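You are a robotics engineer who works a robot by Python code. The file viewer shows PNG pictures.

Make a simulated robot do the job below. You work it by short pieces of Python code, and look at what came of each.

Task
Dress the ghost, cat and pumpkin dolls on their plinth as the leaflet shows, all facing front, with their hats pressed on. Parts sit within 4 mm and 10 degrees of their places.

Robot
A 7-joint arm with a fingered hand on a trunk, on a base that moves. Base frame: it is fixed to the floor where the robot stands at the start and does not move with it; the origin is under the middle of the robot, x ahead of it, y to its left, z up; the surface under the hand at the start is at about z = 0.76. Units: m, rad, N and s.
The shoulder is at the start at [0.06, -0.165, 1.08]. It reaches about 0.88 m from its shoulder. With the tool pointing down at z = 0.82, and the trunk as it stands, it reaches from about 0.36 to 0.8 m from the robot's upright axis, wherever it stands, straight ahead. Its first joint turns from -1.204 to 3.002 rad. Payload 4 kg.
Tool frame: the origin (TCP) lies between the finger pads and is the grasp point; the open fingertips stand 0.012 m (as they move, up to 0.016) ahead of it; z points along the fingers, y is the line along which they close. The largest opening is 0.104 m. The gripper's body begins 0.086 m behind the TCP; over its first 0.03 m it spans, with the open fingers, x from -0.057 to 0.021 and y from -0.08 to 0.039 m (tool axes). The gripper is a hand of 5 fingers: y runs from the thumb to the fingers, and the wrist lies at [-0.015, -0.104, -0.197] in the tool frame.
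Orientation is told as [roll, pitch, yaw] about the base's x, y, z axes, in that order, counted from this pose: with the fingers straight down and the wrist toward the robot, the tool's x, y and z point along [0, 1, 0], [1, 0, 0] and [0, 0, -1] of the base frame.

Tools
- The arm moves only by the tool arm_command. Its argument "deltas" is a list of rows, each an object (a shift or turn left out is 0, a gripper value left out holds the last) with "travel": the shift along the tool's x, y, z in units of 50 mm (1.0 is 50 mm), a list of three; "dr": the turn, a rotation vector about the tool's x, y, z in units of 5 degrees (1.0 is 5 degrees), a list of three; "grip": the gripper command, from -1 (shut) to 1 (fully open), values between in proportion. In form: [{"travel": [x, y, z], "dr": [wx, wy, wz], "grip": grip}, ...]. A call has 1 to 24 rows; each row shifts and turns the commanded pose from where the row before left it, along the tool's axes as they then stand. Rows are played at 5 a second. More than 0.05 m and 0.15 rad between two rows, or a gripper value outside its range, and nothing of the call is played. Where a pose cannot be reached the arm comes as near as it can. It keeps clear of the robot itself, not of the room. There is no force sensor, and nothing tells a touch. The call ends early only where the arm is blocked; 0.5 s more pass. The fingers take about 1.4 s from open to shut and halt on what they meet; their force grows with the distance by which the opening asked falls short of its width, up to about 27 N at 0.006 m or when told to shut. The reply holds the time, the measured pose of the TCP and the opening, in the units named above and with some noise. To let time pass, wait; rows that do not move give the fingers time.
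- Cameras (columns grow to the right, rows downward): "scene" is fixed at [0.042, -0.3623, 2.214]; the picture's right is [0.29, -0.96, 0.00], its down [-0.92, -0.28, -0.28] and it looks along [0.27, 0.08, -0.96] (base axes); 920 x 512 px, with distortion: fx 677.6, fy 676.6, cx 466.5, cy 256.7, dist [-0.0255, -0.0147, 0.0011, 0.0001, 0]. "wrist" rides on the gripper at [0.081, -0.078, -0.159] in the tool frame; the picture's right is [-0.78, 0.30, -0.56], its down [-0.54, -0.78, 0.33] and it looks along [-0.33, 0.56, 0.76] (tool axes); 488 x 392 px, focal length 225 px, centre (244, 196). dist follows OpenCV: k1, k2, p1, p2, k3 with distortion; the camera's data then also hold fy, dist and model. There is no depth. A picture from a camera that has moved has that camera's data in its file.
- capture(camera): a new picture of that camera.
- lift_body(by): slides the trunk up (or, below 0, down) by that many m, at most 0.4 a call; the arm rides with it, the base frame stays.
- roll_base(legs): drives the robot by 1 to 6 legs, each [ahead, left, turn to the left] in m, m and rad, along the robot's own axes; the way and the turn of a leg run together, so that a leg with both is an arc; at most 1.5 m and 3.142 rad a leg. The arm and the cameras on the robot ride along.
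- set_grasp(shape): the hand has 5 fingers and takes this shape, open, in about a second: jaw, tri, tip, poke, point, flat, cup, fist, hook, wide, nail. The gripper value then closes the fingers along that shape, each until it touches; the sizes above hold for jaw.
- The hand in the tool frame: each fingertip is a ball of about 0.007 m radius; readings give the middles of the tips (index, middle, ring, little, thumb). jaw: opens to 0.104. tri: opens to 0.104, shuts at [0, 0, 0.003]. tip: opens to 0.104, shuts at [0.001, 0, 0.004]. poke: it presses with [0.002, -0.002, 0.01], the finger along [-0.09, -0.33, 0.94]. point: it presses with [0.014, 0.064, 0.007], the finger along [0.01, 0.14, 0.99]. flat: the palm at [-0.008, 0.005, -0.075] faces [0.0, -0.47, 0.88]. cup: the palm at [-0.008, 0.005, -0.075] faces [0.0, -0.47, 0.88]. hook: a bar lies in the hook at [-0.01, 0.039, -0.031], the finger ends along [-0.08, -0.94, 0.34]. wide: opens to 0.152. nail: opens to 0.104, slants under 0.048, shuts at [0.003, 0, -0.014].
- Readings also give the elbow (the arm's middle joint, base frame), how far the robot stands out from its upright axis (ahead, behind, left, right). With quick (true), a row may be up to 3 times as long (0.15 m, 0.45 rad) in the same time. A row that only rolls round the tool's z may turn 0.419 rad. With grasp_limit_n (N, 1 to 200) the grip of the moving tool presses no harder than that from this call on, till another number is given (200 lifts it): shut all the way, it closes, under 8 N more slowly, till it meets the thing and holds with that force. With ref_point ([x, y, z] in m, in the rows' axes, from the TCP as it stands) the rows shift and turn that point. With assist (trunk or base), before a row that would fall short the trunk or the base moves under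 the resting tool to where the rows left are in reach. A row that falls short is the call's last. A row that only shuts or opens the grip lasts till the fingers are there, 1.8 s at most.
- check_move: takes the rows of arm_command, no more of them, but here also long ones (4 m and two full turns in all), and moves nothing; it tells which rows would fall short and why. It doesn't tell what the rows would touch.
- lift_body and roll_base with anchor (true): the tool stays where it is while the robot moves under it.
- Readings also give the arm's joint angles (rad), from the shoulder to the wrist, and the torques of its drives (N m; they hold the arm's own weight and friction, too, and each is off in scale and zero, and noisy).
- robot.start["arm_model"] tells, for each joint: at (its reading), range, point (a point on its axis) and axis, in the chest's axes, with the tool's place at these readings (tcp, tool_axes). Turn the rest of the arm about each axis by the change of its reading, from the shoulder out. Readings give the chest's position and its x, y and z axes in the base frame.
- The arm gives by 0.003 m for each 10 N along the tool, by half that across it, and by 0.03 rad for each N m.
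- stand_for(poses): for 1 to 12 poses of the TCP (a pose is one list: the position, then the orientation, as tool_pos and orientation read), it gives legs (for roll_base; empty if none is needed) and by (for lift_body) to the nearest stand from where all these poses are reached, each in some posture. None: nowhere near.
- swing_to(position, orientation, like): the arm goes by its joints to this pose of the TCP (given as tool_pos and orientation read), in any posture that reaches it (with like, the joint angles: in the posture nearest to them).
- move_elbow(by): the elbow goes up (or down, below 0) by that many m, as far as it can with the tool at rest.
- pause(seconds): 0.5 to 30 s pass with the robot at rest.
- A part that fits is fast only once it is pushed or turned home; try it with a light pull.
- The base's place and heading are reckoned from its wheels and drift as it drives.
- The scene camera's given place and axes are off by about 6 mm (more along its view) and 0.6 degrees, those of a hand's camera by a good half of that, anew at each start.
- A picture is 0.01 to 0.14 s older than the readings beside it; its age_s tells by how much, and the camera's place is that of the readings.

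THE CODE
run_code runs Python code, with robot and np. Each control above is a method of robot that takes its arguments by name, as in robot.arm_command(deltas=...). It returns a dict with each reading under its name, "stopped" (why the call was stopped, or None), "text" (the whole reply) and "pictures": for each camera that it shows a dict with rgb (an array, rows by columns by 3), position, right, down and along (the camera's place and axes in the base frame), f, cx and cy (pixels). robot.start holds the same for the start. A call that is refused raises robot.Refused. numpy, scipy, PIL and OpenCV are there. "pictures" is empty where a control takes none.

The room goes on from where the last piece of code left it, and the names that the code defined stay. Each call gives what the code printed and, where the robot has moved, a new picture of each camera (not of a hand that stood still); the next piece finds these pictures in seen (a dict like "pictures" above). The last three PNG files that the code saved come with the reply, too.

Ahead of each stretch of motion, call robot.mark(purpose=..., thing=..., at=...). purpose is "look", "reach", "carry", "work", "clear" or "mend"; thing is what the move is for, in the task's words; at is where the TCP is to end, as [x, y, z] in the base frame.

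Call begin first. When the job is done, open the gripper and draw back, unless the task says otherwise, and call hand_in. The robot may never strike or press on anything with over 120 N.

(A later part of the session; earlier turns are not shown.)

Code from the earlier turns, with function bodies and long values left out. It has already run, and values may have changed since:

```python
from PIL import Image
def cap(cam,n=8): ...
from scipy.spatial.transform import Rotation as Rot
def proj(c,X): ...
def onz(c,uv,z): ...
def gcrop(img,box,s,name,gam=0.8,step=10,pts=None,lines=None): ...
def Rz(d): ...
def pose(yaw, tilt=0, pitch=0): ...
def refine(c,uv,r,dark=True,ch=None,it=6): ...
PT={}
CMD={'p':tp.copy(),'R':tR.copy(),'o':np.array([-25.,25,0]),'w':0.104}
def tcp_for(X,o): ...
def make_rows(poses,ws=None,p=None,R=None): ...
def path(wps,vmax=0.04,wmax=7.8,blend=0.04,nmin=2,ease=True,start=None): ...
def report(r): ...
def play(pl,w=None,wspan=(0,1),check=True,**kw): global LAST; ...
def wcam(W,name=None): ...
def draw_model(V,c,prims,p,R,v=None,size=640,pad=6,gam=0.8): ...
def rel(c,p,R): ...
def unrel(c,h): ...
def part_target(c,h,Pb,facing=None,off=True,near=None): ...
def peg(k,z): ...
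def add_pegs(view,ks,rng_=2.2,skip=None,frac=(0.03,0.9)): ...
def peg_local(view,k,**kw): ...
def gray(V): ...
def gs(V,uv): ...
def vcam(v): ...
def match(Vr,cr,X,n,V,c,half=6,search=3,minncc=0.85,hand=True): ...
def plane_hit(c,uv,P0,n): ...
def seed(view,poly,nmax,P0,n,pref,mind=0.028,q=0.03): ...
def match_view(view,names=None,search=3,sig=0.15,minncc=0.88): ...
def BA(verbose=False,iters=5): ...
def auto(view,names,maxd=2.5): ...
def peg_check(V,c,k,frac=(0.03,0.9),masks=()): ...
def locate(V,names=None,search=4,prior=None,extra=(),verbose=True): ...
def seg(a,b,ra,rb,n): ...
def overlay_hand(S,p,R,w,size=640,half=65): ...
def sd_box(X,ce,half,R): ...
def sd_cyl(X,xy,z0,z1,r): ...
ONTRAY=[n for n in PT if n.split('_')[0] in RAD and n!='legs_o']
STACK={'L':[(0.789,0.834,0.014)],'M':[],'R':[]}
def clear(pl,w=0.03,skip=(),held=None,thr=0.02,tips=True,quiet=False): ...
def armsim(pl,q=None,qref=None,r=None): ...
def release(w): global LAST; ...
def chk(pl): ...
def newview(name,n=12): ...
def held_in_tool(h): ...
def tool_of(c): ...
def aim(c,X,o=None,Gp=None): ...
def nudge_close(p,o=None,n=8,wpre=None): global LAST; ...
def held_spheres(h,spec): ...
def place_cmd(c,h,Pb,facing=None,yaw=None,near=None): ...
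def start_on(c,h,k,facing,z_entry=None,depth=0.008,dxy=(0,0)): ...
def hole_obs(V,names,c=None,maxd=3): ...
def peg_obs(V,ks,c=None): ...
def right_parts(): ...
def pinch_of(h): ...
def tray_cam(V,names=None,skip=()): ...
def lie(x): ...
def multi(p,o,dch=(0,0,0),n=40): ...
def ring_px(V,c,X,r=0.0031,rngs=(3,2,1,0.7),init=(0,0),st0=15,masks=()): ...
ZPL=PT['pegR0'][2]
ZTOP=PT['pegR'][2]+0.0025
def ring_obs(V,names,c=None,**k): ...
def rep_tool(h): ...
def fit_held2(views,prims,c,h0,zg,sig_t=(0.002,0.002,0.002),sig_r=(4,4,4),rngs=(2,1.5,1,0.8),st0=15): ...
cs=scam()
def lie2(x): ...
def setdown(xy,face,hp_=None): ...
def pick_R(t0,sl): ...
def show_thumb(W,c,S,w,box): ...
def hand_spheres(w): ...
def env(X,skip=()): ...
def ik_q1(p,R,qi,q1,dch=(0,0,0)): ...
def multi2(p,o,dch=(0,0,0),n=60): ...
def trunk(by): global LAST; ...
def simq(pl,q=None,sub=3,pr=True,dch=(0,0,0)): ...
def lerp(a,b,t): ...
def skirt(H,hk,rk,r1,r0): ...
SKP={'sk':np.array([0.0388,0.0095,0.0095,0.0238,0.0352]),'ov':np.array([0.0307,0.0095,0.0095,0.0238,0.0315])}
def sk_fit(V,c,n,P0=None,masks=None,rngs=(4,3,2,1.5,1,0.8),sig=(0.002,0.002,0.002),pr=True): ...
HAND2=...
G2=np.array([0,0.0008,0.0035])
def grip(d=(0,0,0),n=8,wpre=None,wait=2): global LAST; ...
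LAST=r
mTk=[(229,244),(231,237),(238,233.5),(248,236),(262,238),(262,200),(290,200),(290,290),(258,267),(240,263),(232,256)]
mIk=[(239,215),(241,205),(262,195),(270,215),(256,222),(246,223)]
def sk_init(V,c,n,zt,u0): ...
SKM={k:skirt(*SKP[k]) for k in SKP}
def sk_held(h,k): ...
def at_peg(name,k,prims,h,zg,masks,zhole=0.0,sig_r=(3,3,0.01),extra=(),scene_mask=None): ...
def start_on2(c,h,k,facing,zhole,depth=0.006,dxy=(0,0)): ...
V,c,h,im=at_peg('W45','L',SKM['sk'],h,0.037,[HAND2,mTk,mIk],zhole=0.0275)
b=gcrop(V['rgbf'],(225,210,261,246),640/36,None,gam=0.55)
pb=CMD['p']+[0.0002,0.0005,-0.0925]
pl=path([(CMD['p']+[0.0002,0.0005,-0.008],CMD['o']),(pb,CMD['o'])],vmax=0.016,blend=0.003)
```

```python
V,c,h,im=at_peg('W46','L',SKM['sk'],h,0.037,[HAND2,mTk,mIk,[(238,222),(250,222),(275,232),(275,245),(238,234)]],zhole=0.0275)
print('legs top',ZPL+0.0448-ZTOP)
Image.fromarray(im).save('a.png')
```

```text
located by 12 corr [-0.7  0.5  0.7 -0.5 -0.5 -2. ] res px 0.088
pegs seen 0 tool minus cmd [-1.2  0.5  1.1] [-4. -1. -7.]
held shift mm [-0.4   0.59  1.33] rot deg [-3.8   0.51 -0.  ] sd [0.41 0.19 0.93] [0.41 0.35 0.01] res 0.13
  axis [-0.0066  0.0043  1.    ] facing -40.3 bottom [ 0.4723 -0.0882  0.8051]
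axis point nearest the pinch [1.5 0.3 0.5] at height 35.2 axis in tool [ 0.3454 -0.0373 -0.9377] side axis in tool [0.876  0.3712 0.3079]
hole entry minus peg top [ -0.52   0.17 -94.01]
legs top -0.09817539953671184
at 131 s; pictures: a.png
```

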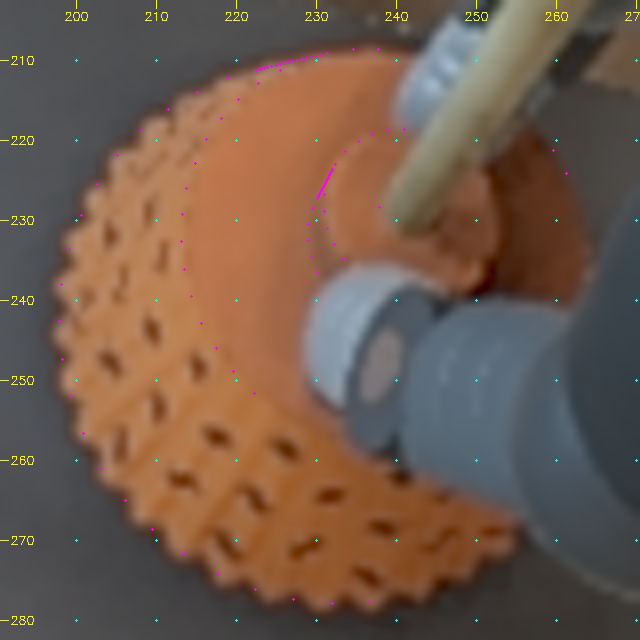

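```python
ZH={'sk':0.0244,'ov':0.0163}
STACK['L']=[(0.784,0.804,0.014),(0.804,0.815,0.035),(0.815,0.8335,0.031),(0.8335,0.843,0.0095)]
for k,yws in (('M',(45,55,65)),('R',(20,35,50))):
    for yw in yws:
        o=(yw,20,0); X=peg(k,0.8415); cl=clear([(tcp_for(X,o)+[0,0,z],o) for z in (0,0.02,0.04,0.08,0.12)],0.031,skip=('doll'+k,),thr=0.03,quiet=True)
        print(k,yw,cl[:3],multi(tcp_for(X,o)+[0,0,0.14],o,n=24))
def knob_target(n,o): return np.array(PT[n])-[0,0,0.0015]-pose(*o)@G2
oK=np.array([30,20,0.5]); pK=knob_target('sk_g',oK); p0=CMD['p'].copy(); o0=CMD['o'].copy()
pl=path([(p0+[0,0,0.115],o0),((0.45,0.03,0.955),(5,20,1)),(pK+[0,0,0.06],oK),(pK+[0.001,0,0.022],oK)],vmax=0.045,blend=0.025)
chk(pl); clear(pl,0.031,thr=0.02); Q=simq(pl[::3]+[pl[-1]])
```

```text
M 45 [(8, 'pegM', 'curl', 0), (26, 'pegR', 'wrist', 0)] [(np.float64(0.48), [0.61, 0.93, -0.62, 2.04, 1.45, -1.21, 0.1])]
M 55 [(8, 'pegM', 'curl', 0)] [(np.float64(0.2), [1.84, 1.02, -2.16, 1.95, -0.98, 0.62, 2.8]), (np.float64(0.56), [0.65, 0.88, -0.62, 1.95, 1.54, -1.31, -0.1])]
M 65 [(8, 'pegM', 'curl', 0)] [(np.float64(0.38), [1.7, 1.01, -1.97, 1.87, -0.94, 0.79, 2.62]), (np.float64(0.65), [0.76, 0.88, -0.74, 1.87, 1.67, -1.34, -0.29])]
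R 20 [(8, 'pegR', 'curl', 0)] [(np.float64(0.27), [1.21, 1.5, -1.46, 2.18, -1.65, 0.66, -2.73]), (np.float64(0.33), [0.01, 1.04, 0.02, 2.18, 1.31, -1.19, 0.3])]
R 35 [(8, 'pegR', 'curl', 0)] [(np.float64(0.16), [2.04, -0.25, 2.34, 2.06, 1.74, 1.47, 0.93]), (np.float64(0.46), [0.37, 1.33, -0.49, 2.06, 1.69, -0.95, -0.03])]
R 50 [(8, 'pegR', 'curl', 0)] [(np.float64(0.32), [1.53, 1.36, -1.76, 1.94, -1.06, 0.87, 2.69]), (np.float64(0.58), [0.36, 1.1, -0.31, 1.94, 1.71, -1.3, -0.29])]
12 rows: every row is in reach
clearance mm: [(10, 'pegL', 'curl', 0), (15, 'dollL', 'itip', 0), (17, 'pegM', 'palm', 0), (17, 'sk_g', 'ttip', 11)]
[ 0.91  0.64 -1.51  2.09  0.26 -1.38  1.96] 0.0
[ 1.08  0.57 -1.43  2.2   0.49 -1.51  1.85] 0.0
[ 1.1   0.32 -1.51  2.02  0.51 -1.31  1.64] 0.0
[ 1.05  0.06 -1.62  1.7   0.52 -1.05  1.43] 0.0
[ 1.    0.02 -1.67  1.57  0.47 -0.94  1.4 ] 0.0
at 131 s; pictures: scene, wrist
```

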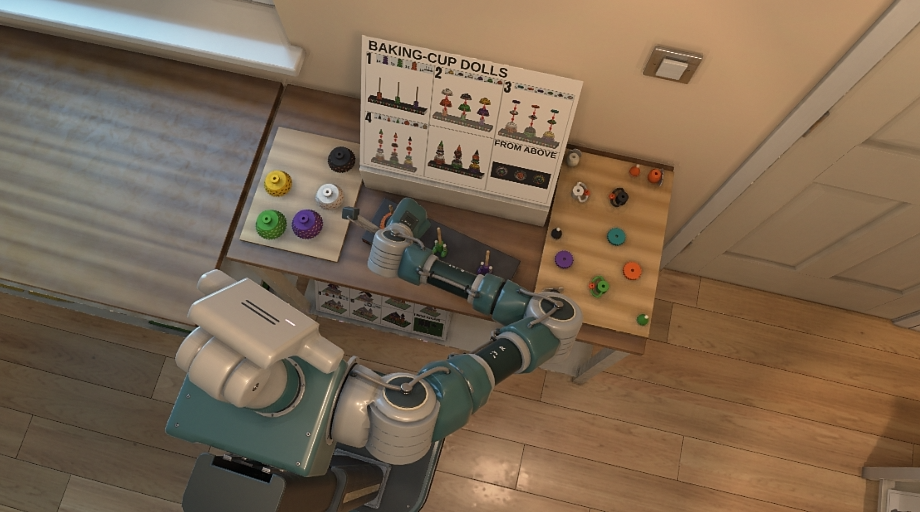

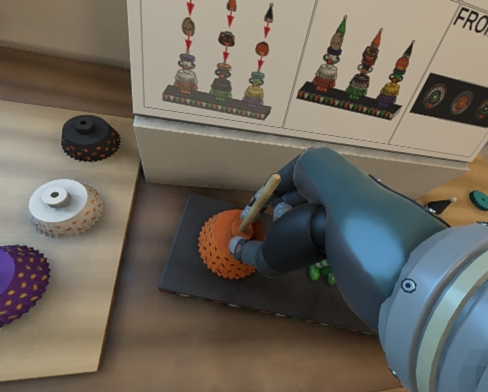

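```python
_clear0=clear
def dense(pl,start=True,k=4):
    L=([(CMD['p'],CMD['o'])] if start else [])+list(pl); out=[L[0]]
    for a,b in zip(L[:-1],L[1:]): out+=[lerp((np.array(a[0]),np.array(a[1],float)),(np.array(b[0]),np.array(b[1],float)),t) for t in np.linspace(0,1,k+1)[1:]]
    return out
def clearD(pl,*a,**k): return clear(dense(pl),*a,**k)
pl=path([(p0+[0,0,0.115],o0),((0.45,0.03,0.955),(5,20,1)),(pK+[0.001,0,0.055],oK),(pK+[0.001,0,0.007],oK)],vmax=0.045,blend=0.025)
pl=pl[:-1]+[lerp(pl[-2],pl[-1],0.7),pl[-1]]
clearD(pl,0.031,thr=0.02,skip=('dollL',))
robot.mark(purpose='clear',thing='orange skirt',at=[float(a) for a in p0+[0,0,0.115]])
r=release(0.031)
robot.mark(purpose='reach',thing='green skirt',at=[float(a) for a in pK])
r=play(pl)
```

```text
clearance mm: [(6, 'sk_g', 'ttip', 52), (10, 'pegL', 'curl', 0), (14, 'pegM', 'palm', 0)]
t 132.0 stopped None pos [ 0.4717 -0.0913  0.8427] err mm [-0.1 -0.2  0.3] rot err mrad [-4. -2. -7.] w 0.0324 
  q [0.885, 0.623, -1.536, 2.047, 0.218, -1.36, 1.981] elbow [0.2934, -0.45, 1.0627] tq [13.41, 1.04, 4.32, 4.53, -0.29, -0.21, -0.07] tips [0.0007, 0.0215, 0.0032] [0.0008, -0.0206, 0.0024] trunk [-0.737, 0.173]
t 135.5 stopped None pos [0.4052 0.1897 0.815 ] err mm [-2.2  1.8 -2.8] rot err mrad [-4.  5. -3.] w 0.0316 
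  q [0.97, 0.003, -1.688, 1.529, 0.457, -0.916, 1.398] elbow [0.3429, -0.2473, 1.0512] tq [17.2, -3.12, 6.69, 6.29, -0.61, 0.79, 0.05] tips [0.0008, 0.0222, 0.0038] [-0.0005, -0.0224, 0.0024] trunk [-0.737, 0.173]
at 135 s; pictures: scene, wrist
```

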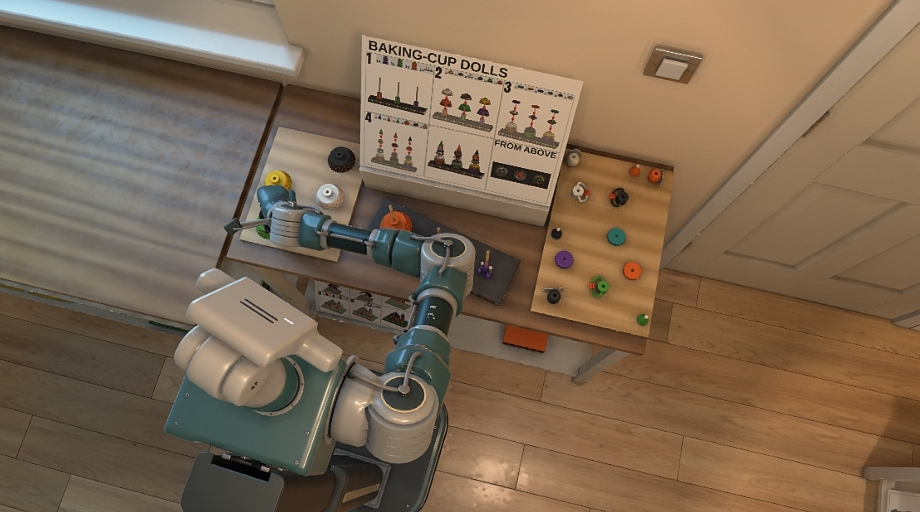

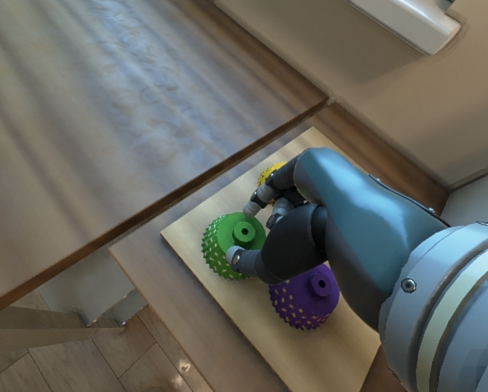

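```python
def at_knob(name,n):
    V=newview(name); c=wcam(V); H=SKP[n[:2]][0]
    u=refine(V,proj(c,PT[n]),5.0,True); u=refine(V,u,4.0,True); P0=onz(c,u,PT[n][2])-[0,0,H]
    P,im=sk_fit(V,c,n,P0=P0,rngs=(2,1.5,1,0.8),sig=(0.002,0.002,0.0012))
    pt,Rt=tool_of(c); d=((P+[0,0,H])-(pt+Rt@G2)); print('at',P+[0,0,H],'knob top rel pinch',(d*1e3).round(2),'along/across',(d@Rz(CMD['o'][0])*1e3).round(2),'tool-cmd',((pt-CMD['p'])*1e3).round(1))
    return V,c,P,d,im
V,c,P,d,im=at_knob('W47','sk_g'); S=cap('scene',12)
b=draw_model(S,cs,SKM['sk'],peg('L',0.804),np.eye(3),pad=14)
Image.fromarray(np.hstack([im,b])).save('a.png')
```

```text
sk_g shift [ 0.    0.16 -0.3 ] sd [0.21 0.09 0.46] res 0.16
at [0.4075 0.1906 0.8087] knob top rel pinch [ 2.16 -1.04 -2.45] along/across [ 1.35 -1.98 -2.45] tool-cmd [-2.1  2.3 -3.3]
at 135 s; pictures: a.png
```

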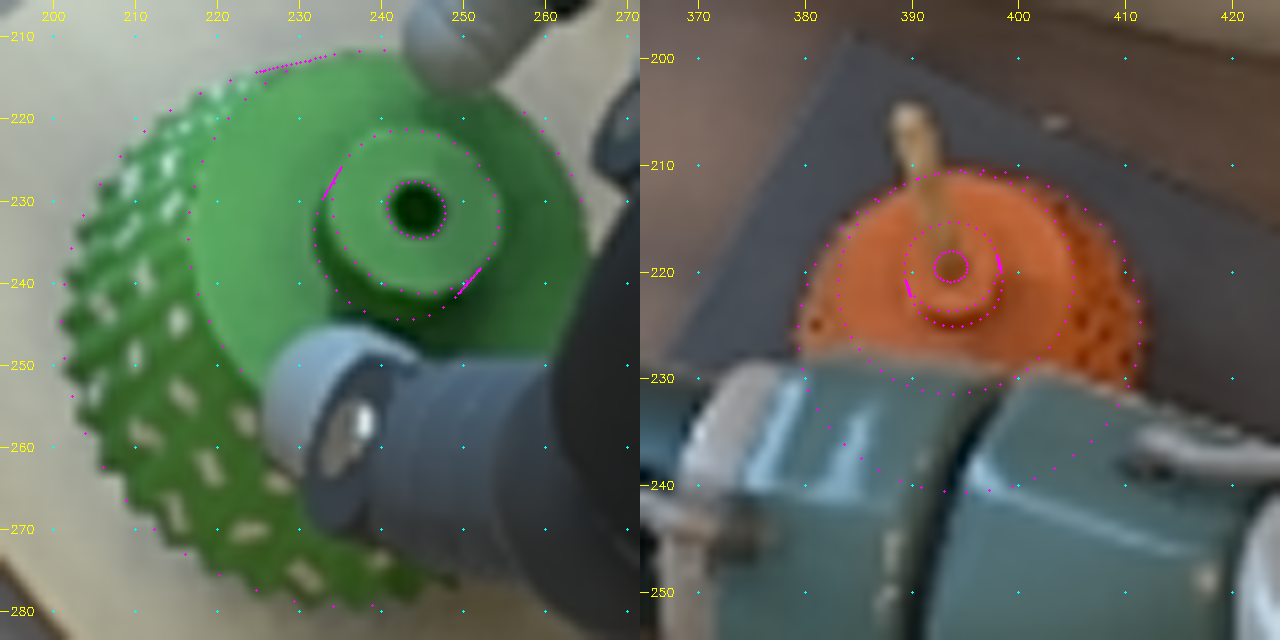

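```python
def grip2(d,n=8,wpre=0.028,wait=2):
    global LAST
    p0=CMD['p']; d=np.array(d,float); pn=p0+d
    rows=make_rows([(p0+d*[0.9,0.9,0.6],CMD['R']),(pn,CMD['R'])],[None,wpre])+[{},{'grip':-1}]+[{}]*wait
    r=robot.arm_command(deltas=rows,grasp_limit_n=n); LAST=r; CMD.update(p=pn,w=0.0); report(r); print('tip gap',round(r['fingertips'][0][1]-r['fingertips'][4][1]-0.014,4)); return r
r=grip2(d-[0,0,0.0012],wpre=None)
```

```text
t 137.9 stopped None pos [0.4079 0.1885 0.8121] err mm [-1.7  1.6 -2.1] rot err mrad [-4.  5. -3.] w 0.0149 
  q [0.969, 0.007, -1.688, 1.518, 0.459, -0.904, 1.393] elbow [0.3486, -0.2508, 1.0485] tq [17.83, -3.66, 6.64, 5.87, -0.52, 0.8, 0.0] tips [0.0014, 0.0153, 0.004] [0.0004, -0.015, 0.0031] trunk [-0.737, 0.173]
tip gap 0.0163
at 138 s; pictures: scene, wrist
```

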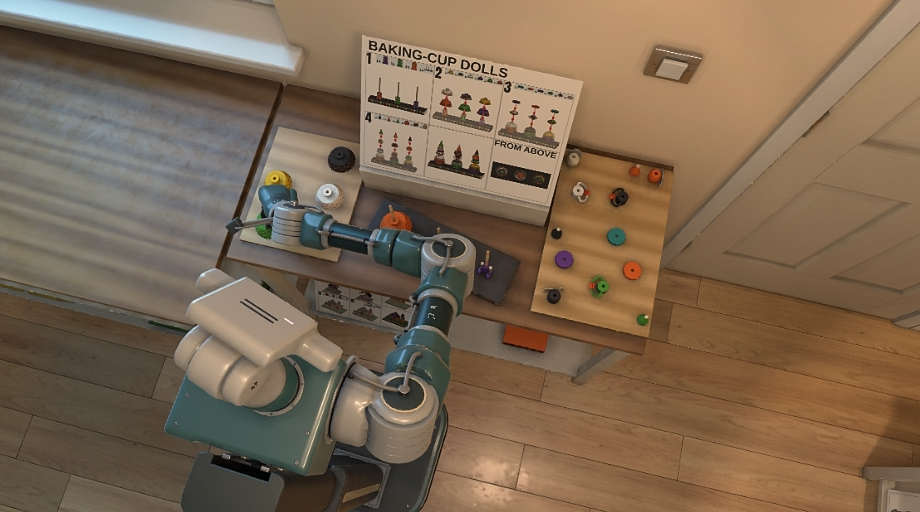

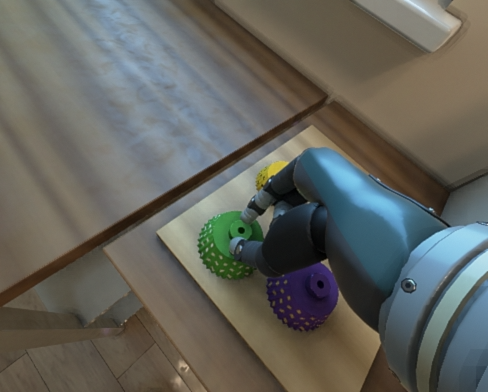

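```python
def held_knob(name,n,u0=(243,228)):
    V=newview(name); c=wcam(V); H=SKP[n[:2]][0]
    u=refine(V,np.array(u0,float),5.0,True); u=refine(V,u,4.0,True); pt,Rt=tool_of(c); P0=onz(c,u,(pt+Rt@G2)[2]+0.0013)-[0,0,H]
    h,im=fit_held2([(V,c,[HAND2,mTk,mIk])],SKM[n[:2]],c,rel(c,P0,np.eye(3)),H-0.0015,sig_t=(0.001,0.001,0.001),sig_r=(3,3,0.01)); rep_tool(h); print('knob top at',H*1e3)
    return V,c,h,im
V,c,h,im=held_knob('W48','sk_g'); Image.fromarray(im).save('a.png')
```

```text
held shift mm [-0.22  0.22  0.31] rot deg [-0.85 -0.32  0.  ] sd [0.24 0.12 0.55] [0.24 0.37 0.01] res 0.26
  axis [-0.0056  0.0149  0.9999] facing 0.0 bottom [0.4067 0.1909 0.7709]
axis point nearest the pinch [ 1.8 -0.2  0.7] at height 37.2 axis in tool [ 0.3574 -0.0159 -0.9338] side axis in tool [0.8125 0.4984 0.3025]
knob top at 38.800000000000004
at 138 s; pictures: a.png
```

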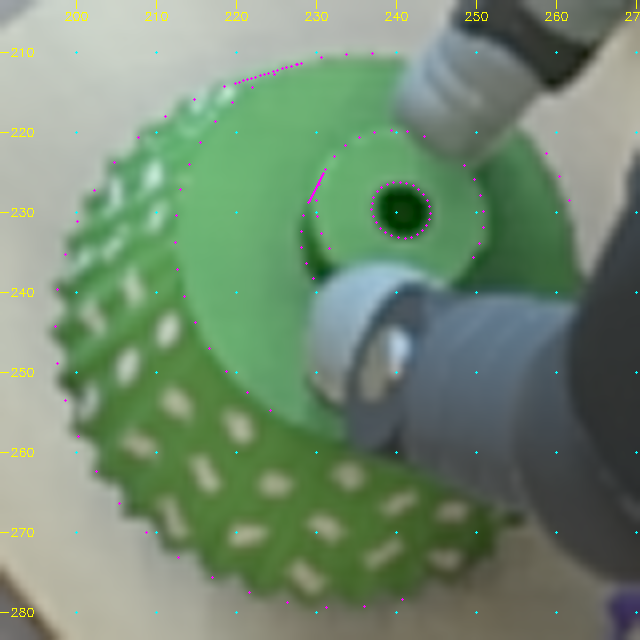

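```python
ONTRAY.remove('sk_g')
def carry_skirt(n,k,yaw,mids,dz_end=-0.006,run=True):
    pa,oa=place_cmd(c,h,peg(k,ZTOP+0.008),yaw=yaw); pa=pa+[0.0005,-0.001,0]; p0=CMD['p'].copy(); o0=CMD['o'].copy()
    wps=[(p0+[0,0,0.06],o0)]+[((x,y,pa[2]+dz),o0+(oa-o0)*f) for x,y,dz,f in mids]+[(pa+[0,0,0.014],oa),(pa+[0,0,dz_end-0.008],oa)]
    pl=path(wps,vmax=0.036,wmax=6,blend=0.04); s0=(p0,o0)
    pl=[lerp(s0,pl[0],0.3)]+pl
    print(len(pl),[(p-pa).round(3) for p,o in pl[-4:]]); clearD(pl[:-1],0.019,held=sk_held(h,n[:2]),thr=0.02,skip=('table',)); print(simq(pl[::2]+[pl[-1]],pr=False)[-1].round(2))
    if run:
        robot.mark(purpose='carry',thing=NAME[n],at=[float(a) for a in peg(k,0.85)]); play(pl)
    return pl
NAME={'sk_o':'orange skirt','sk_g':'green skirt','sk_p':'purple skirt','ov_w':'white over-skirt','ov_k':'black over-skirt','ov_y':'yellow over-skirt','body_w':'white body','body_k':'black body','body_g':'green body','col_p':'purple collar','col_o':'orange collar','col_t':'teal collar','head_ghost':'ghost head','head_cat':'cat head','head_pump':'pumpkin head','hat_g':'green hat','hat_o':'orange hat','hat_k':'black hat'}
pl=carry_skirt('sk_g','M',48,[(0.42,0.04,0.015,0.4)],run=False); chk(pl)
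```

```text
17 [array([-0.008,  0.053,  0.014]), array([-0.003,  0.019,  0.013]), array([ 0.   ,  0.   , -0.002]), array([ 0.   ,  0.   , -0.014])]
clearance mm: [(5, 'pegM', 'held', 64), (12, 'sk_p', 'held', 0)]
[ 1.19  1.1  -1.41  1.96  1.73 -0.84 -0.03]
17 rows: every row is in reach
at 138 s; pictures: scene, wrist
```

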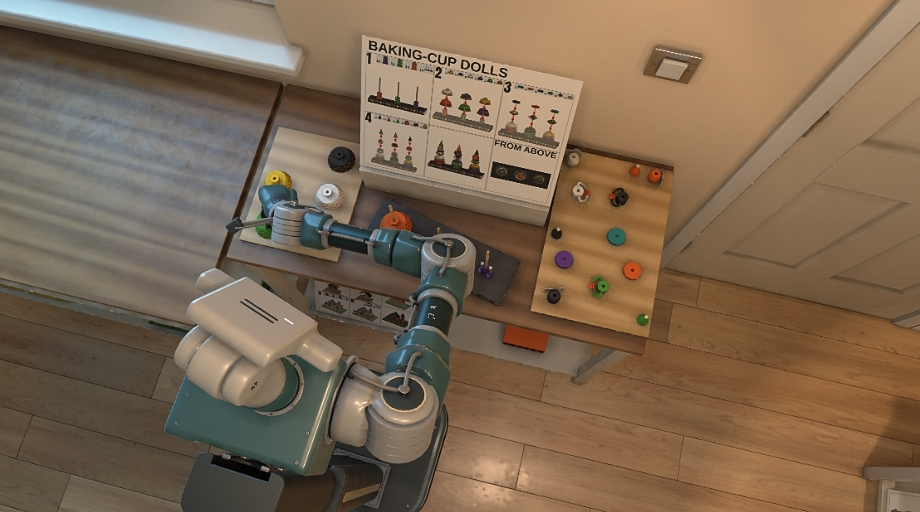

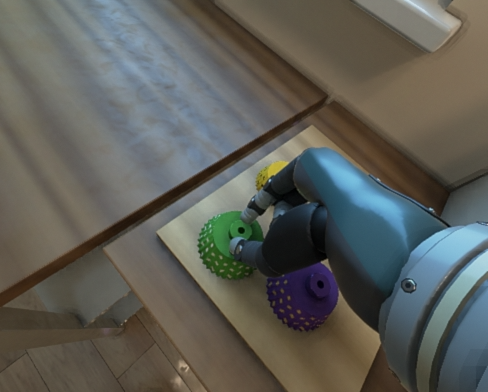

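```python
robot.mark(purpose='carry',thing='green skirt',at=[float(a) for a in peg('M',0.845)]); r=play(pl)
```

```text
t 141.8 stopped None pos [ 0.4554 -0.1998  0.9614] err mm [-1.5 -0.   0.4] rot err mrad [-1.  0. -2.] w 0.0146 
  q [1.248, 1.1, -1.491, 1.972, 1.724, -0.805, -0.009] elbow [0.2322, -0.5582, 1.189] tq [15.02, 1.6, 7.3, 2.92, 0.34, 1.12, 0.06] tips [0.001, 0.0139, 0.0037] [0.0004, -0.015, 0.0031] trunk [-0.737, 0.173]
at 142 s; pictures: scene, wrist
```

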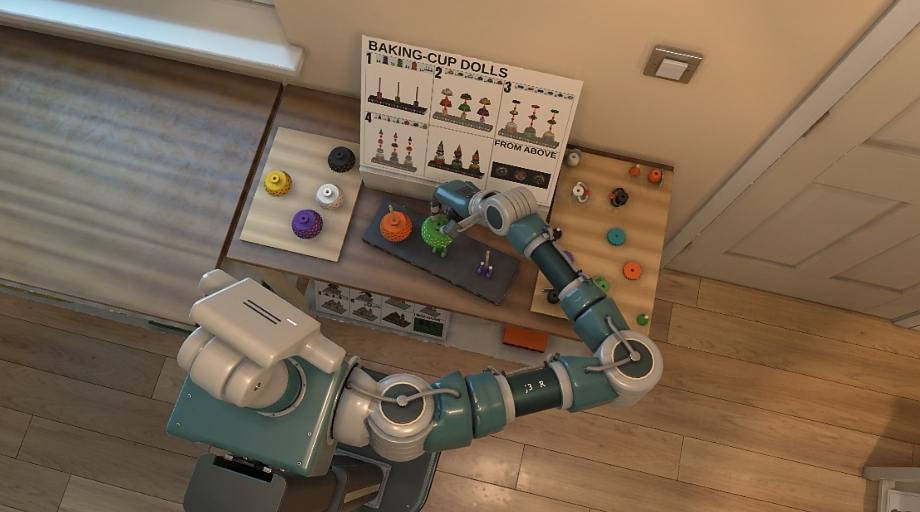

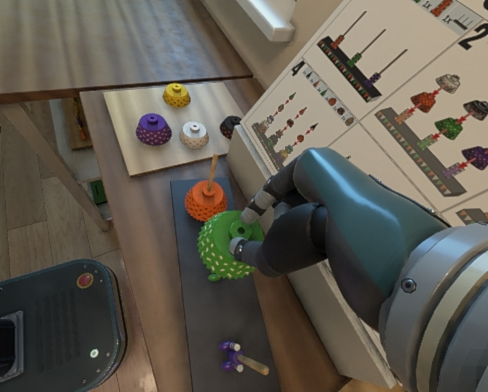

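```python
V,c,h,im=at_peg('W49','M',SKM['sk'],h,0.037,[HAND2,mTk,mIk],zhole=ZH['sk'])
peg_check(V,c,'L',frac=(0.03,0.5)); S=cap('scene',12)
b=draw_model(S,cs,SKM['sk'],*unrel(c,h),pad=10)
Image.fromarray(np.hstack([im,b])).save('a.png')
```

```text
located by 20 corr [-0.1  0.9  0.2  0.4  1.3 -1.8] res px 0.056
pegs seen 1 tool minus cmd [-3.  -0.5 -0.5] [-3.  2. -2.]
held shift mm [-0.23 -0.07 -0.01] rot deg [ 2.46 -0.72 -0.  ] sd [0.22 0.2  0.6 ] [0.23 0.36 0.01] res 0.28
  axis [-0.011  -0.04    0.9991] facing 18.3 bottom [ 0.4517 -0.1968  0.9201]
axis point nearest the pinch [ 1.9 -0.4  0.7] at height 37.2 axis in tool [ 0.3388 -0.0562 -0.9392] side axis in tool [0.8253 0.4971 0.268 ]
hole entry minus peg top [-2.58 -1.1  17.88]
peg L seen offset along [ 0.88 -0.48  0.  ] mm: -0.38 0.28 n 28
at 142 s; pictures: a.png
```

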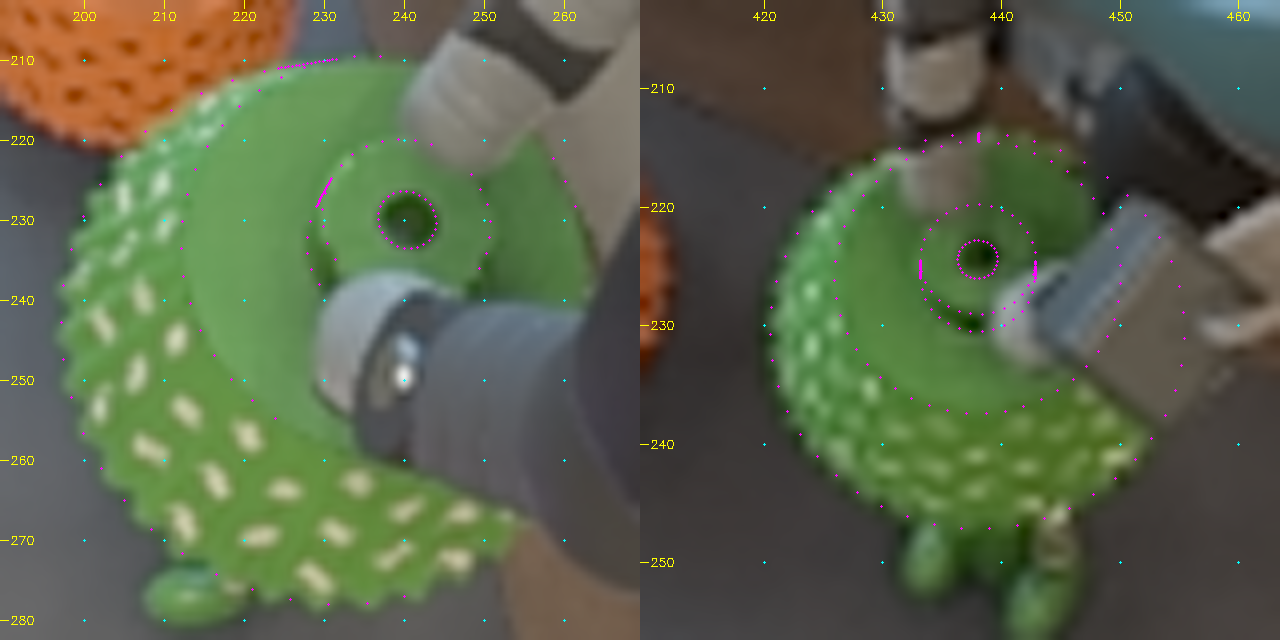

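```python
def level(c,h,zg,f=0.5):
    p,R=unrel(c,h); g=p+R@[0,0,zg]; ax=np.cross(R[:,2],[0,0,1]); R2=Rot.from_rotvec(ax*f).as_matrix()@R; return rel(c,g-R2@[0,0,zg],R2)
r=start_on2(c,level(c,h,0.037),'M',None,ZH['sk'],depth=0.008,dxy=(-0.0003,0))
```

```text
move [  2.4   1.7 -17.9] [-0.4 -0.5  1.1]
t 143.5 stopped None pos [ 0.4587 -0.1986  0.9354] err mm [-0.6 -0.5  0.2] rot err mrad [-3. 11.  0.] w 0.0144 
  q [1.213, 1.063, -1.51, 1.934, 1.684, -0.789, -0.009] elbow [0.2403, -0.5519, 1.1802] tq [16.54, 1.97, 7.57, 3.72, 0.45, 1.14, 0.08] tips [0.001, 0.0139, 0.0037] [0.0008, -0.0147, 0.0033] trunk [-0.737, 0.173]
at 143 s; pictures: scene, wrist
```

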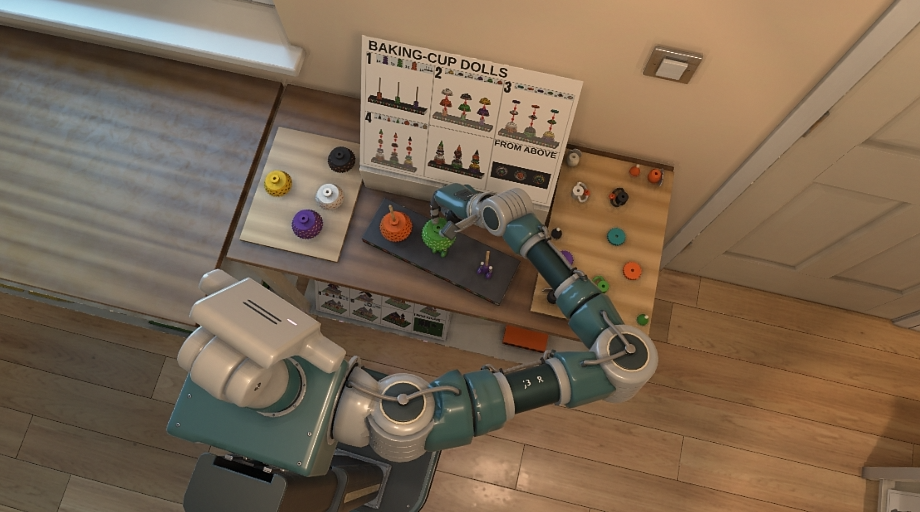

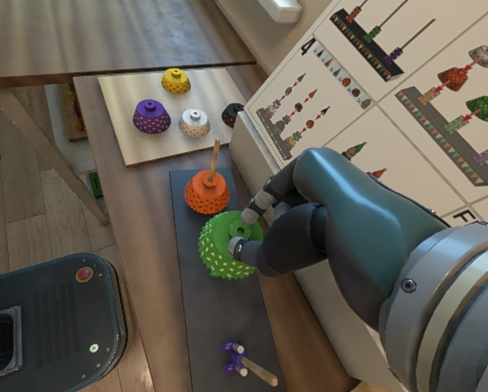

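```python
V,c,h,im=at_peg('W50','M',SKM['sk'],h,0.037,[HAND2,mTk,mIk],zhole=ZH['sk'])
b=gcrop(V['rgbf'],(225,210,261,246),640/36,None,gam=0.55)
Image.fromarray(np.hstack([im,b[:640]])).save('a.png')
```

```text
located by 18 corr [-0.8  0.1  0.6  0.2 -0.6 -1.7] res px 0.039
pegs seen 1 tool minus cmd [-2.8  0.1 -0.5] [-4. 10. -2.]
held shift mm [-0.21  0.08 -0.27] rot deg [-0.8  -1.23  0.  ] sd [0.22 0.19 0.63] [0.24 0.4  0.01] res 0.2
  axis [-0.0181 -0.0048  0.9998] facing 18.4 bottom [ 0.4544 -0.1957  0.894 ]
axis point nearest the pinch [ 2.1 -0.5  0.8] at height 37.4 axis in tool [ 0.3624 -0.0601 -0.9301] side axis in tool [0.8185 0.4979 0.2867]
hole entry minus peg top [-0.15  0.77 -8.21]
at 143 s; pictures: a.png
```

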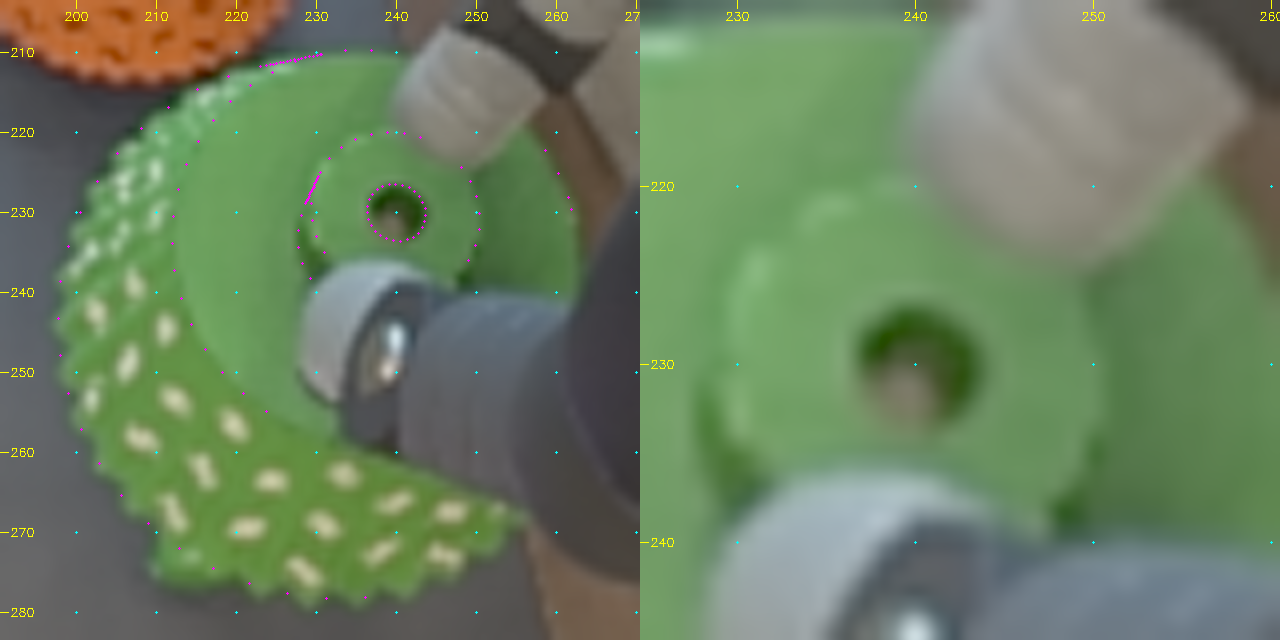

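```python
def slide(c,h,k,zb,dxy=None,vmax=0.016):
    p_,R_=unrel(c,h); dz=zb-p_[2]; d=np.zeros(2) if dxy is None else np.array(dxy)
    pl=path([(CMD['p']+[d[0],d[1],dz],CMD['o'])],vmax=vmax); clearD(pl,0.02,skip=('doll'+k,),thr=0.015,tips=False); print('down',round(dz,4)); return play(pl)
r=slide(c,h,'M',0.8043,dxy=(0,-0.0004))
STACK['M']=list(STACK['L'])
def to_knob(n,oK,mids,rise=0.115,w=0.031,off=(0.0015,-0.001,0.007)):
    pK=knob_target(n,oK); p0=CMD['p'].copy(); o0=CMD['o'].copy(); oK=np.array(oK,float)
    wps=[(np.r_[p0[:2],max(p0[2]+0.02,0.958)],o0)]+[((x,y,z),o0+(oK-o0)*f) for x,y,z,f in mids]+[(pK+off+np.array([0,0,0.048]),oK),(pK+off,oK)]
    pl=path(wps,vmax=0.045,blend=0.025); pl=pl[:-1]+[lerp(pl[-2],pl[-1],0.7),pl[-1]]
    clearD(pl,w,thr=0.02,skip=('table',)); chk(pl); print(simq(pl[::2]+[pl[-1]],pr=False)[-1].round(2)); return pl,pK
pl,pK=to_knob('sk_p',(35,20,0.5),[(0.44,0.03,0.962,0.7)])
```

```text
clearance mm: [(10, 'pegM', 'thumb', 9)]
down -0.0897
t 145.3 stopped None pos [ 0.4624 -0.1988  0.8515] err mm [ 3.1 -0.3  6. ] rot err mrad [ 1.  2. -2.] w 0.0117 
  q [1.087, 0.991, -1.58, 1.798, 1.662, -0.639, -0.134] elbow [0.2465, -0.5375, 1.1498] tq [8.65, 1.19, 1.56, 3.16, 0.06, -0.96, -0.18] tips [0.0022, 0.0052, 0.0008] [-0.0007, -0.0083, 0.0009] trunk [-0.737, 0.173]
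clearance mm: [(1, 'dollM', 'itip', 0), (6, 'sk_p', 'ttip', 56), (8, 'pegM', 'ttip', 10)]
14 rows: every row is in reach
[ 0.94  0.24 -1.59  1.66  0.58 -0.82  1.12]
at 145 s; pictures: scene, wrist
```

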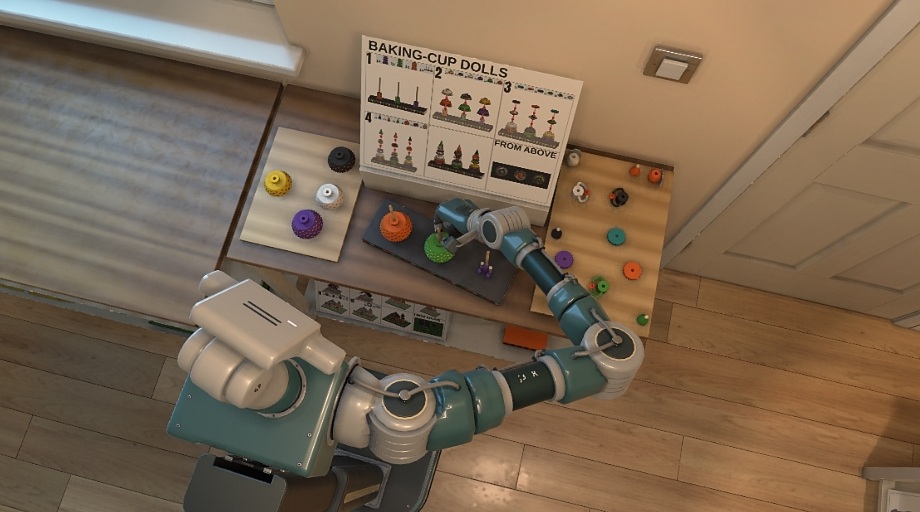

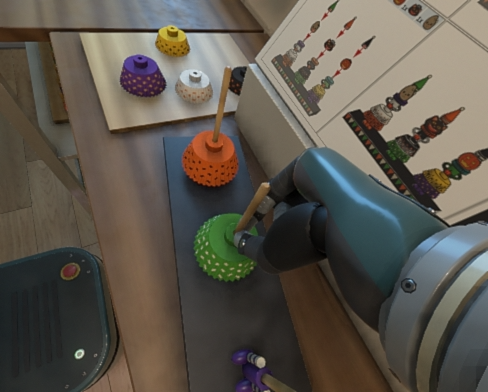

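```python
V=newview('W51'); S=cap('scene',12); ex=peg_obs(V,'L')
c,x=locate(V,extra=ex); pt,Rt=tool_of(c); print('tool',pt,'minus cmd',((pt-CMD['p'])*1e3).round(1))
m51=[(230,232),(245,195),(262,180),(275,185),(300,140),(400,160),(488,205),(488,392),(375,392),(325,265),(270,275),(245,258),(232,248)]
P,im=sk_fit(V,c,'sk_g',P0=peg('M',0.804),masks=[m51],rngs=(3,2,1.5,1,0.8)); print(P)
P2,im2=sk_fit(V,c,'sk_o',P0=peg('L',0.804),masks=[m51],rngs=(3,2,1.5,1,0.8)); print(P2)
peg_check(V,c,'L',frac=(0.03,0.5)); peg_check(V,c,'M',frac=(0.03,0.4))
b=gcrop(V['rgbf'],(185,175,305,295),640/120,None,gam=0.65)
Image.fromarray(np.hstack([im,b[:640],im2])).save('a.png')
```

```text
located by 10 corr [-1.4 -0.7 -0.5  1.4  0.3 -0. ] res px 0.056
tool [ 0.4596 -0.1987  0.8505] minus cmd [ 0.3 -0.2  5. ]
sk_g shift [ 0.59  1.69 -2.13] sd [0.16 0.18 0.59] res 0.18
[ 0.4547 -0.1949  0.8019]
sk_o shift [-0.15 -0.53 -0.33] sd [0.19 0.34 0.44] res 0.19
[ 0.4724 -0.0888  0.8037]
peg L seen offset along [ 0.89 -0.46  0.  ] mm: 0.04 0.3 n 9
peg M seen offset along [ 0.61 -0.79  0.  ] mm: -0.02 0.04 n 25
at 145 s; pictures: a.png
```

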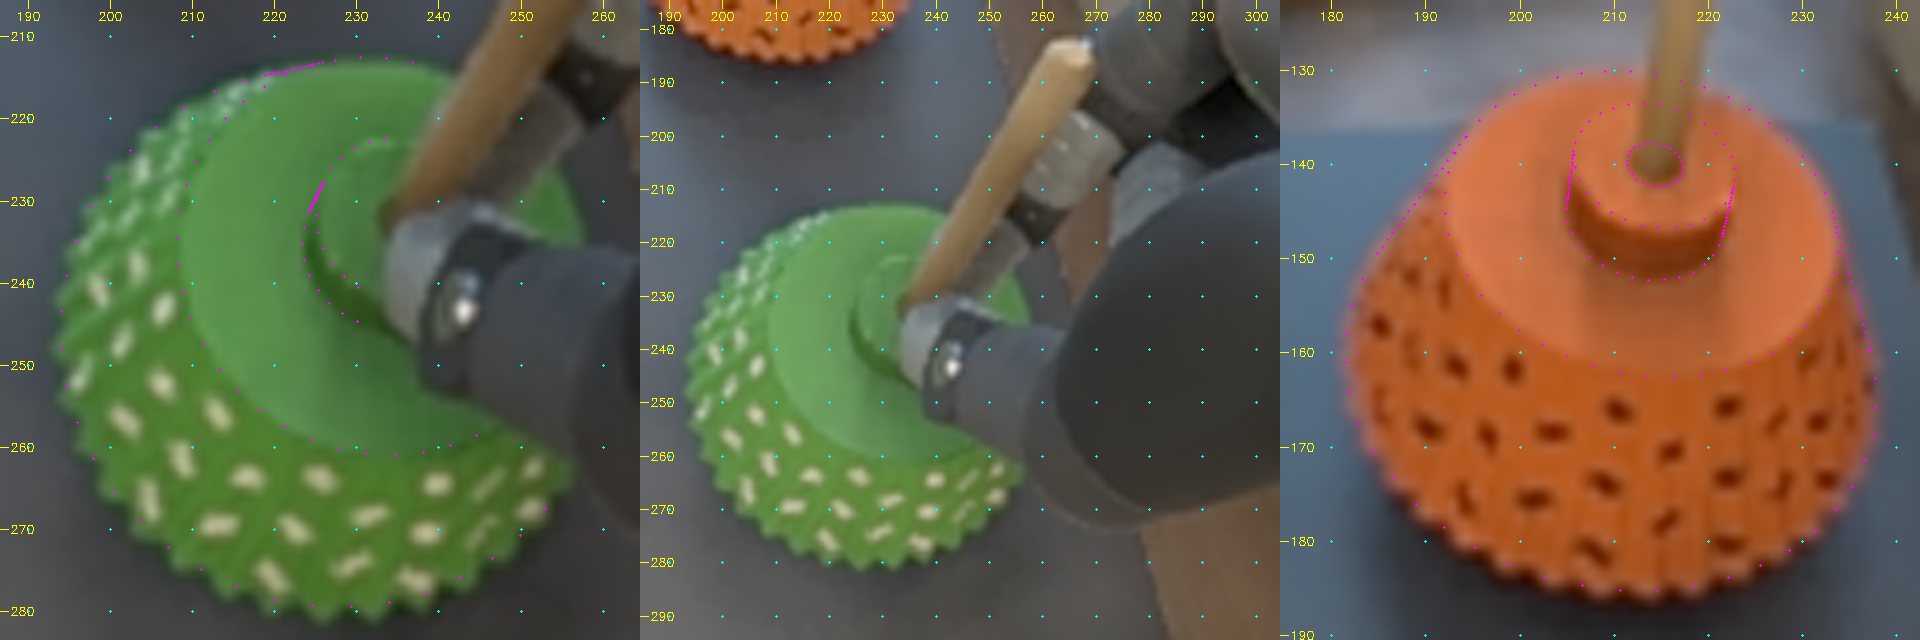

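```python
G2=np.array([0.0007,0.0006,0.0035])
robot.mark(purpose='clear',thing='green skirt',at=[float(a) for a in CMD['p']+[0,0,0.11]])
r=play([(CMD['p']+[0,0,0.008],CMD['o']),(CMD['p']+[0,0,0.014],CMD['o'])],w=0.031)
pl,pK=to_knob('sk_p',(35,20,1.0),[(0.44,0.03,0.962,0.7)])
robot.mark(purpose='reach',thing='purple skirt',at=[float(a) for a in pK]); r=play(pl)
```

```text
t 146.2 stopped None pos [ 0.4572 -0.198   0.8583] err mm [-2.1  0.5 -1.2] rot err mrad [-5.  7. -1.] w 0.0201 
  q [1.1, 1.002, -1.576, 1.82, 1.653, -0.656, -0.11] elbow [0.247, -0.54, 1.151] tq [15.97, 2.31, 7.43, 3.39, 0.54, 0.8, -0.04] tips [0.0007, 0.0103, 0.0013] [-0.0012, -0.0143, 0.0018] trunk [-0.737, 0.173]
clearance mm: [(6, 'sk_p', 'ttip', 56), (7, 'pegM', 'ttip', 9), (10, 'dollM', 'ttip', 0)]
14 rows: every row is in reach
[ 0.95  0.24 -1.59  1.65  0.6  -0.82  1.11]
t 149.6 stopped None pos [0.4329 0.1086 0.8178] err mm [ 0.5 -0.   0.2] rot err mrad [-2.  8. -6.] w 0.0321 
  q [1.002, 0.234, -1.656, 1.649, 0.609, -0.801, 1.176] elbow [0.3521, -0.3273, 1.0599] tq [18.06, -1.97, 7.12, 5.18, -0.44, 1.02, -0.01] tips [0.0007, 0.0219, 0.0033] [0.0006, -0.0238, 0.0029] trunk [-0.737, 0.173]
at 150 s; pictures: scene, wrist
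```

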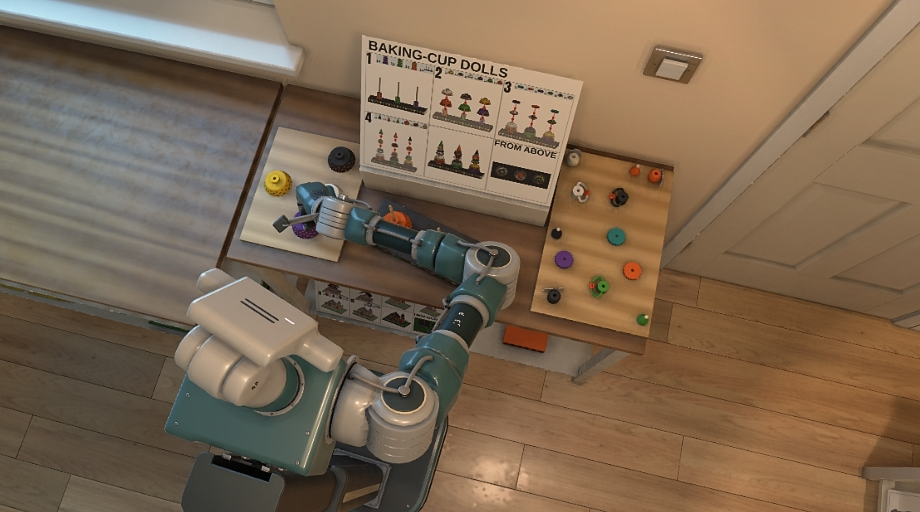

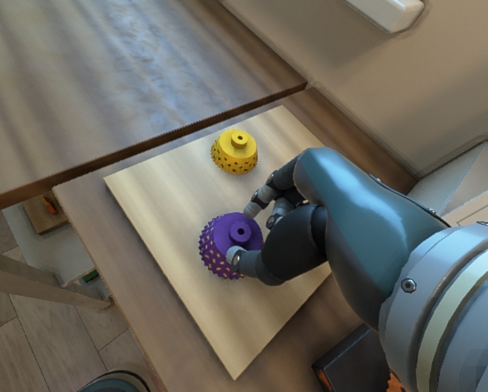

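```python
V,c,P,d,im=at_knob('W52','sk_p'); S=cap('scene',12)
b=draw_model(S,cs,SKM['sk'],peg('M',0.804),np.eye(3),pad=14)
Image.fromarray(np.hstack([im,b])).save('a.png')
```

```text
sk_p shift [ 0.18  0.2  -0.7 ] sd [0.18 0.09 0.42] res 0.19
at [0.4309 0.1135 0.8083] knob top rel pinch [ 0.61  0.96 -4.94] along/across [ 1.05  0.44 -4.94] tool-cmd [-1.5  2.1 -1.3]
at 150 s; pictures: a.png
```

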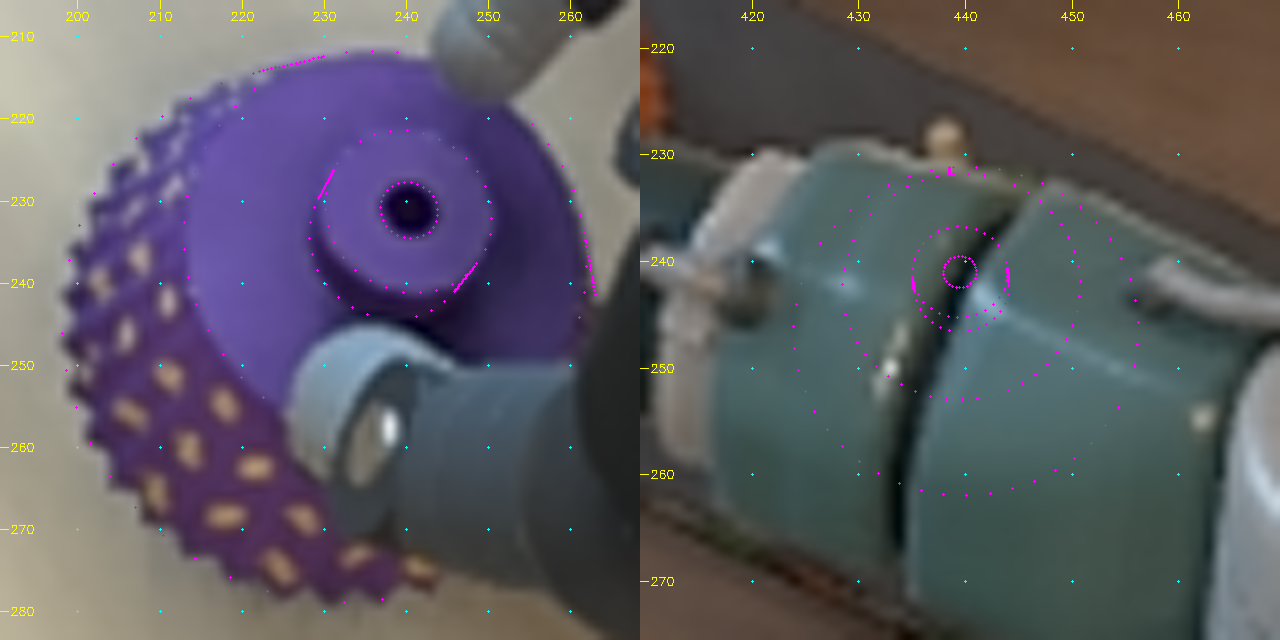

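```python
r=grip2(d*[0.7,0.7,1]-[0,0,0.0016],n=5,wpre=None)
```

```text
t 152.0 stopped None pos [0.4346 0.1098 0.8116] err mm [1.7 0.5 0.6] rot err mrad [-2.  8. -6.] w 0.0168 
  q [0.993, 0.232, -1.658, 1.632, 0.602, -0.789, 1.171] elbow [0.3501, -0.3251, 1.0572] tq [17.9, -1.94, 5.93, 4.97, -0.1, 0.71, -0.05] tips [-0.0001, 0.0139, 0.0039] [-0.0002, -0.0167, 0.0026] trunk [-0.737, 0.173]
tip gap 0.0166
at 152 s; pictures: scene, wrist
```

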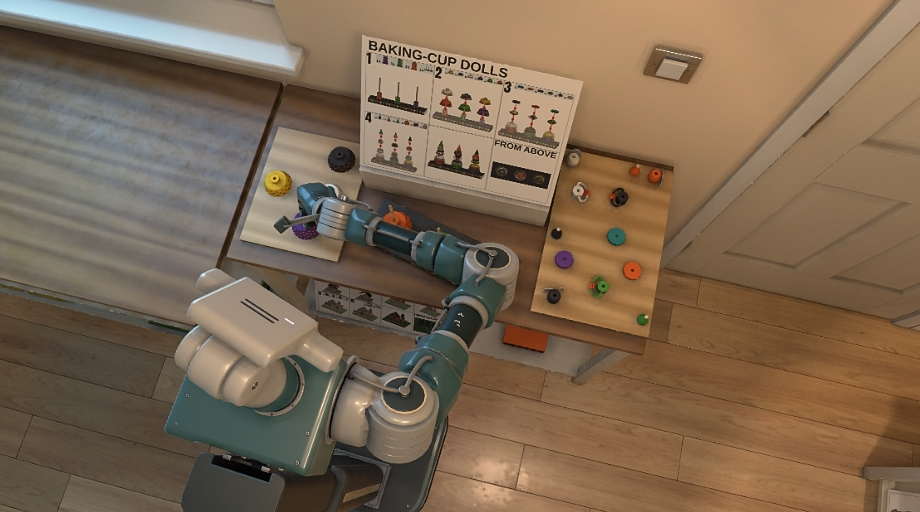

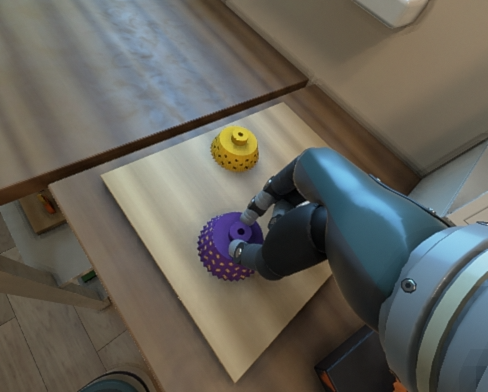

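```python
V,c,h,im=held_knob('W53','sk_p'); Image.fromarray(im).save('a.png')
ONTRAY.remove('sk_p')
pl=carry_skirt('sk_p','R',35,[(0.425,0.0,0.015,0.4)],run=False); chk(pl); print(simq(pl,pr=False).round(2)[-6:])
```

```text
held shift mm [-0.42  0.04  0.33] rot deg [-0.5  -0.61 -0.  ] sd [0.25 0.15 0.59] [0.26 0.42 0.01] res 0.22
  axis [-0.0107  0.0088  0.9999] facing 0.0 bottom [0.4289 0.1108 0.7692]
axis point nearest the pinch [ 1.6 -1.7  0.7] at height 36.9 axis in tool [ 0.3588 -0.0308 -0.9329] side axis in tool [0.7718 0.5719 0.2779]
knob top at 38.800000000000004
18 [array([-0.002,  0.054,  0.014]), array([-0.001,  0.02 ,  0.013]), array([ 0.   ,  0.   , -0.002]), array([ 0.   ,  0.   , -0.014])]
clearance mm: [(5, 'pegR', 'held', 68), (14, 'ov_w', 'held', 0)]
[ 1.18  1.4  -1.46  2.    1.84 -0.75 -0.12]
18 rows: every row is in reach
[[ 1.28  1.17 -1.49  2.18  1.44 -0.78  0.49]
 [ 1.27  1.25 -1.48  2.15  1.56 -0.77  0.33]
 [ 1.26  1.33 -1.46  2.11  1.68 -0.78  0.16]
 [ 1.25  1.39 -1.45  2.05  1.8  -0.8   0.  ]
 [ 1.22  1.41 -1.46  2.01  1.85 -0.78 -0.1 ]
 [ 1.2   1.4  -1.48  2.    1.84 -0.75 -0.12]]
at 152 s; pictures: scene, wrist, a.png
```

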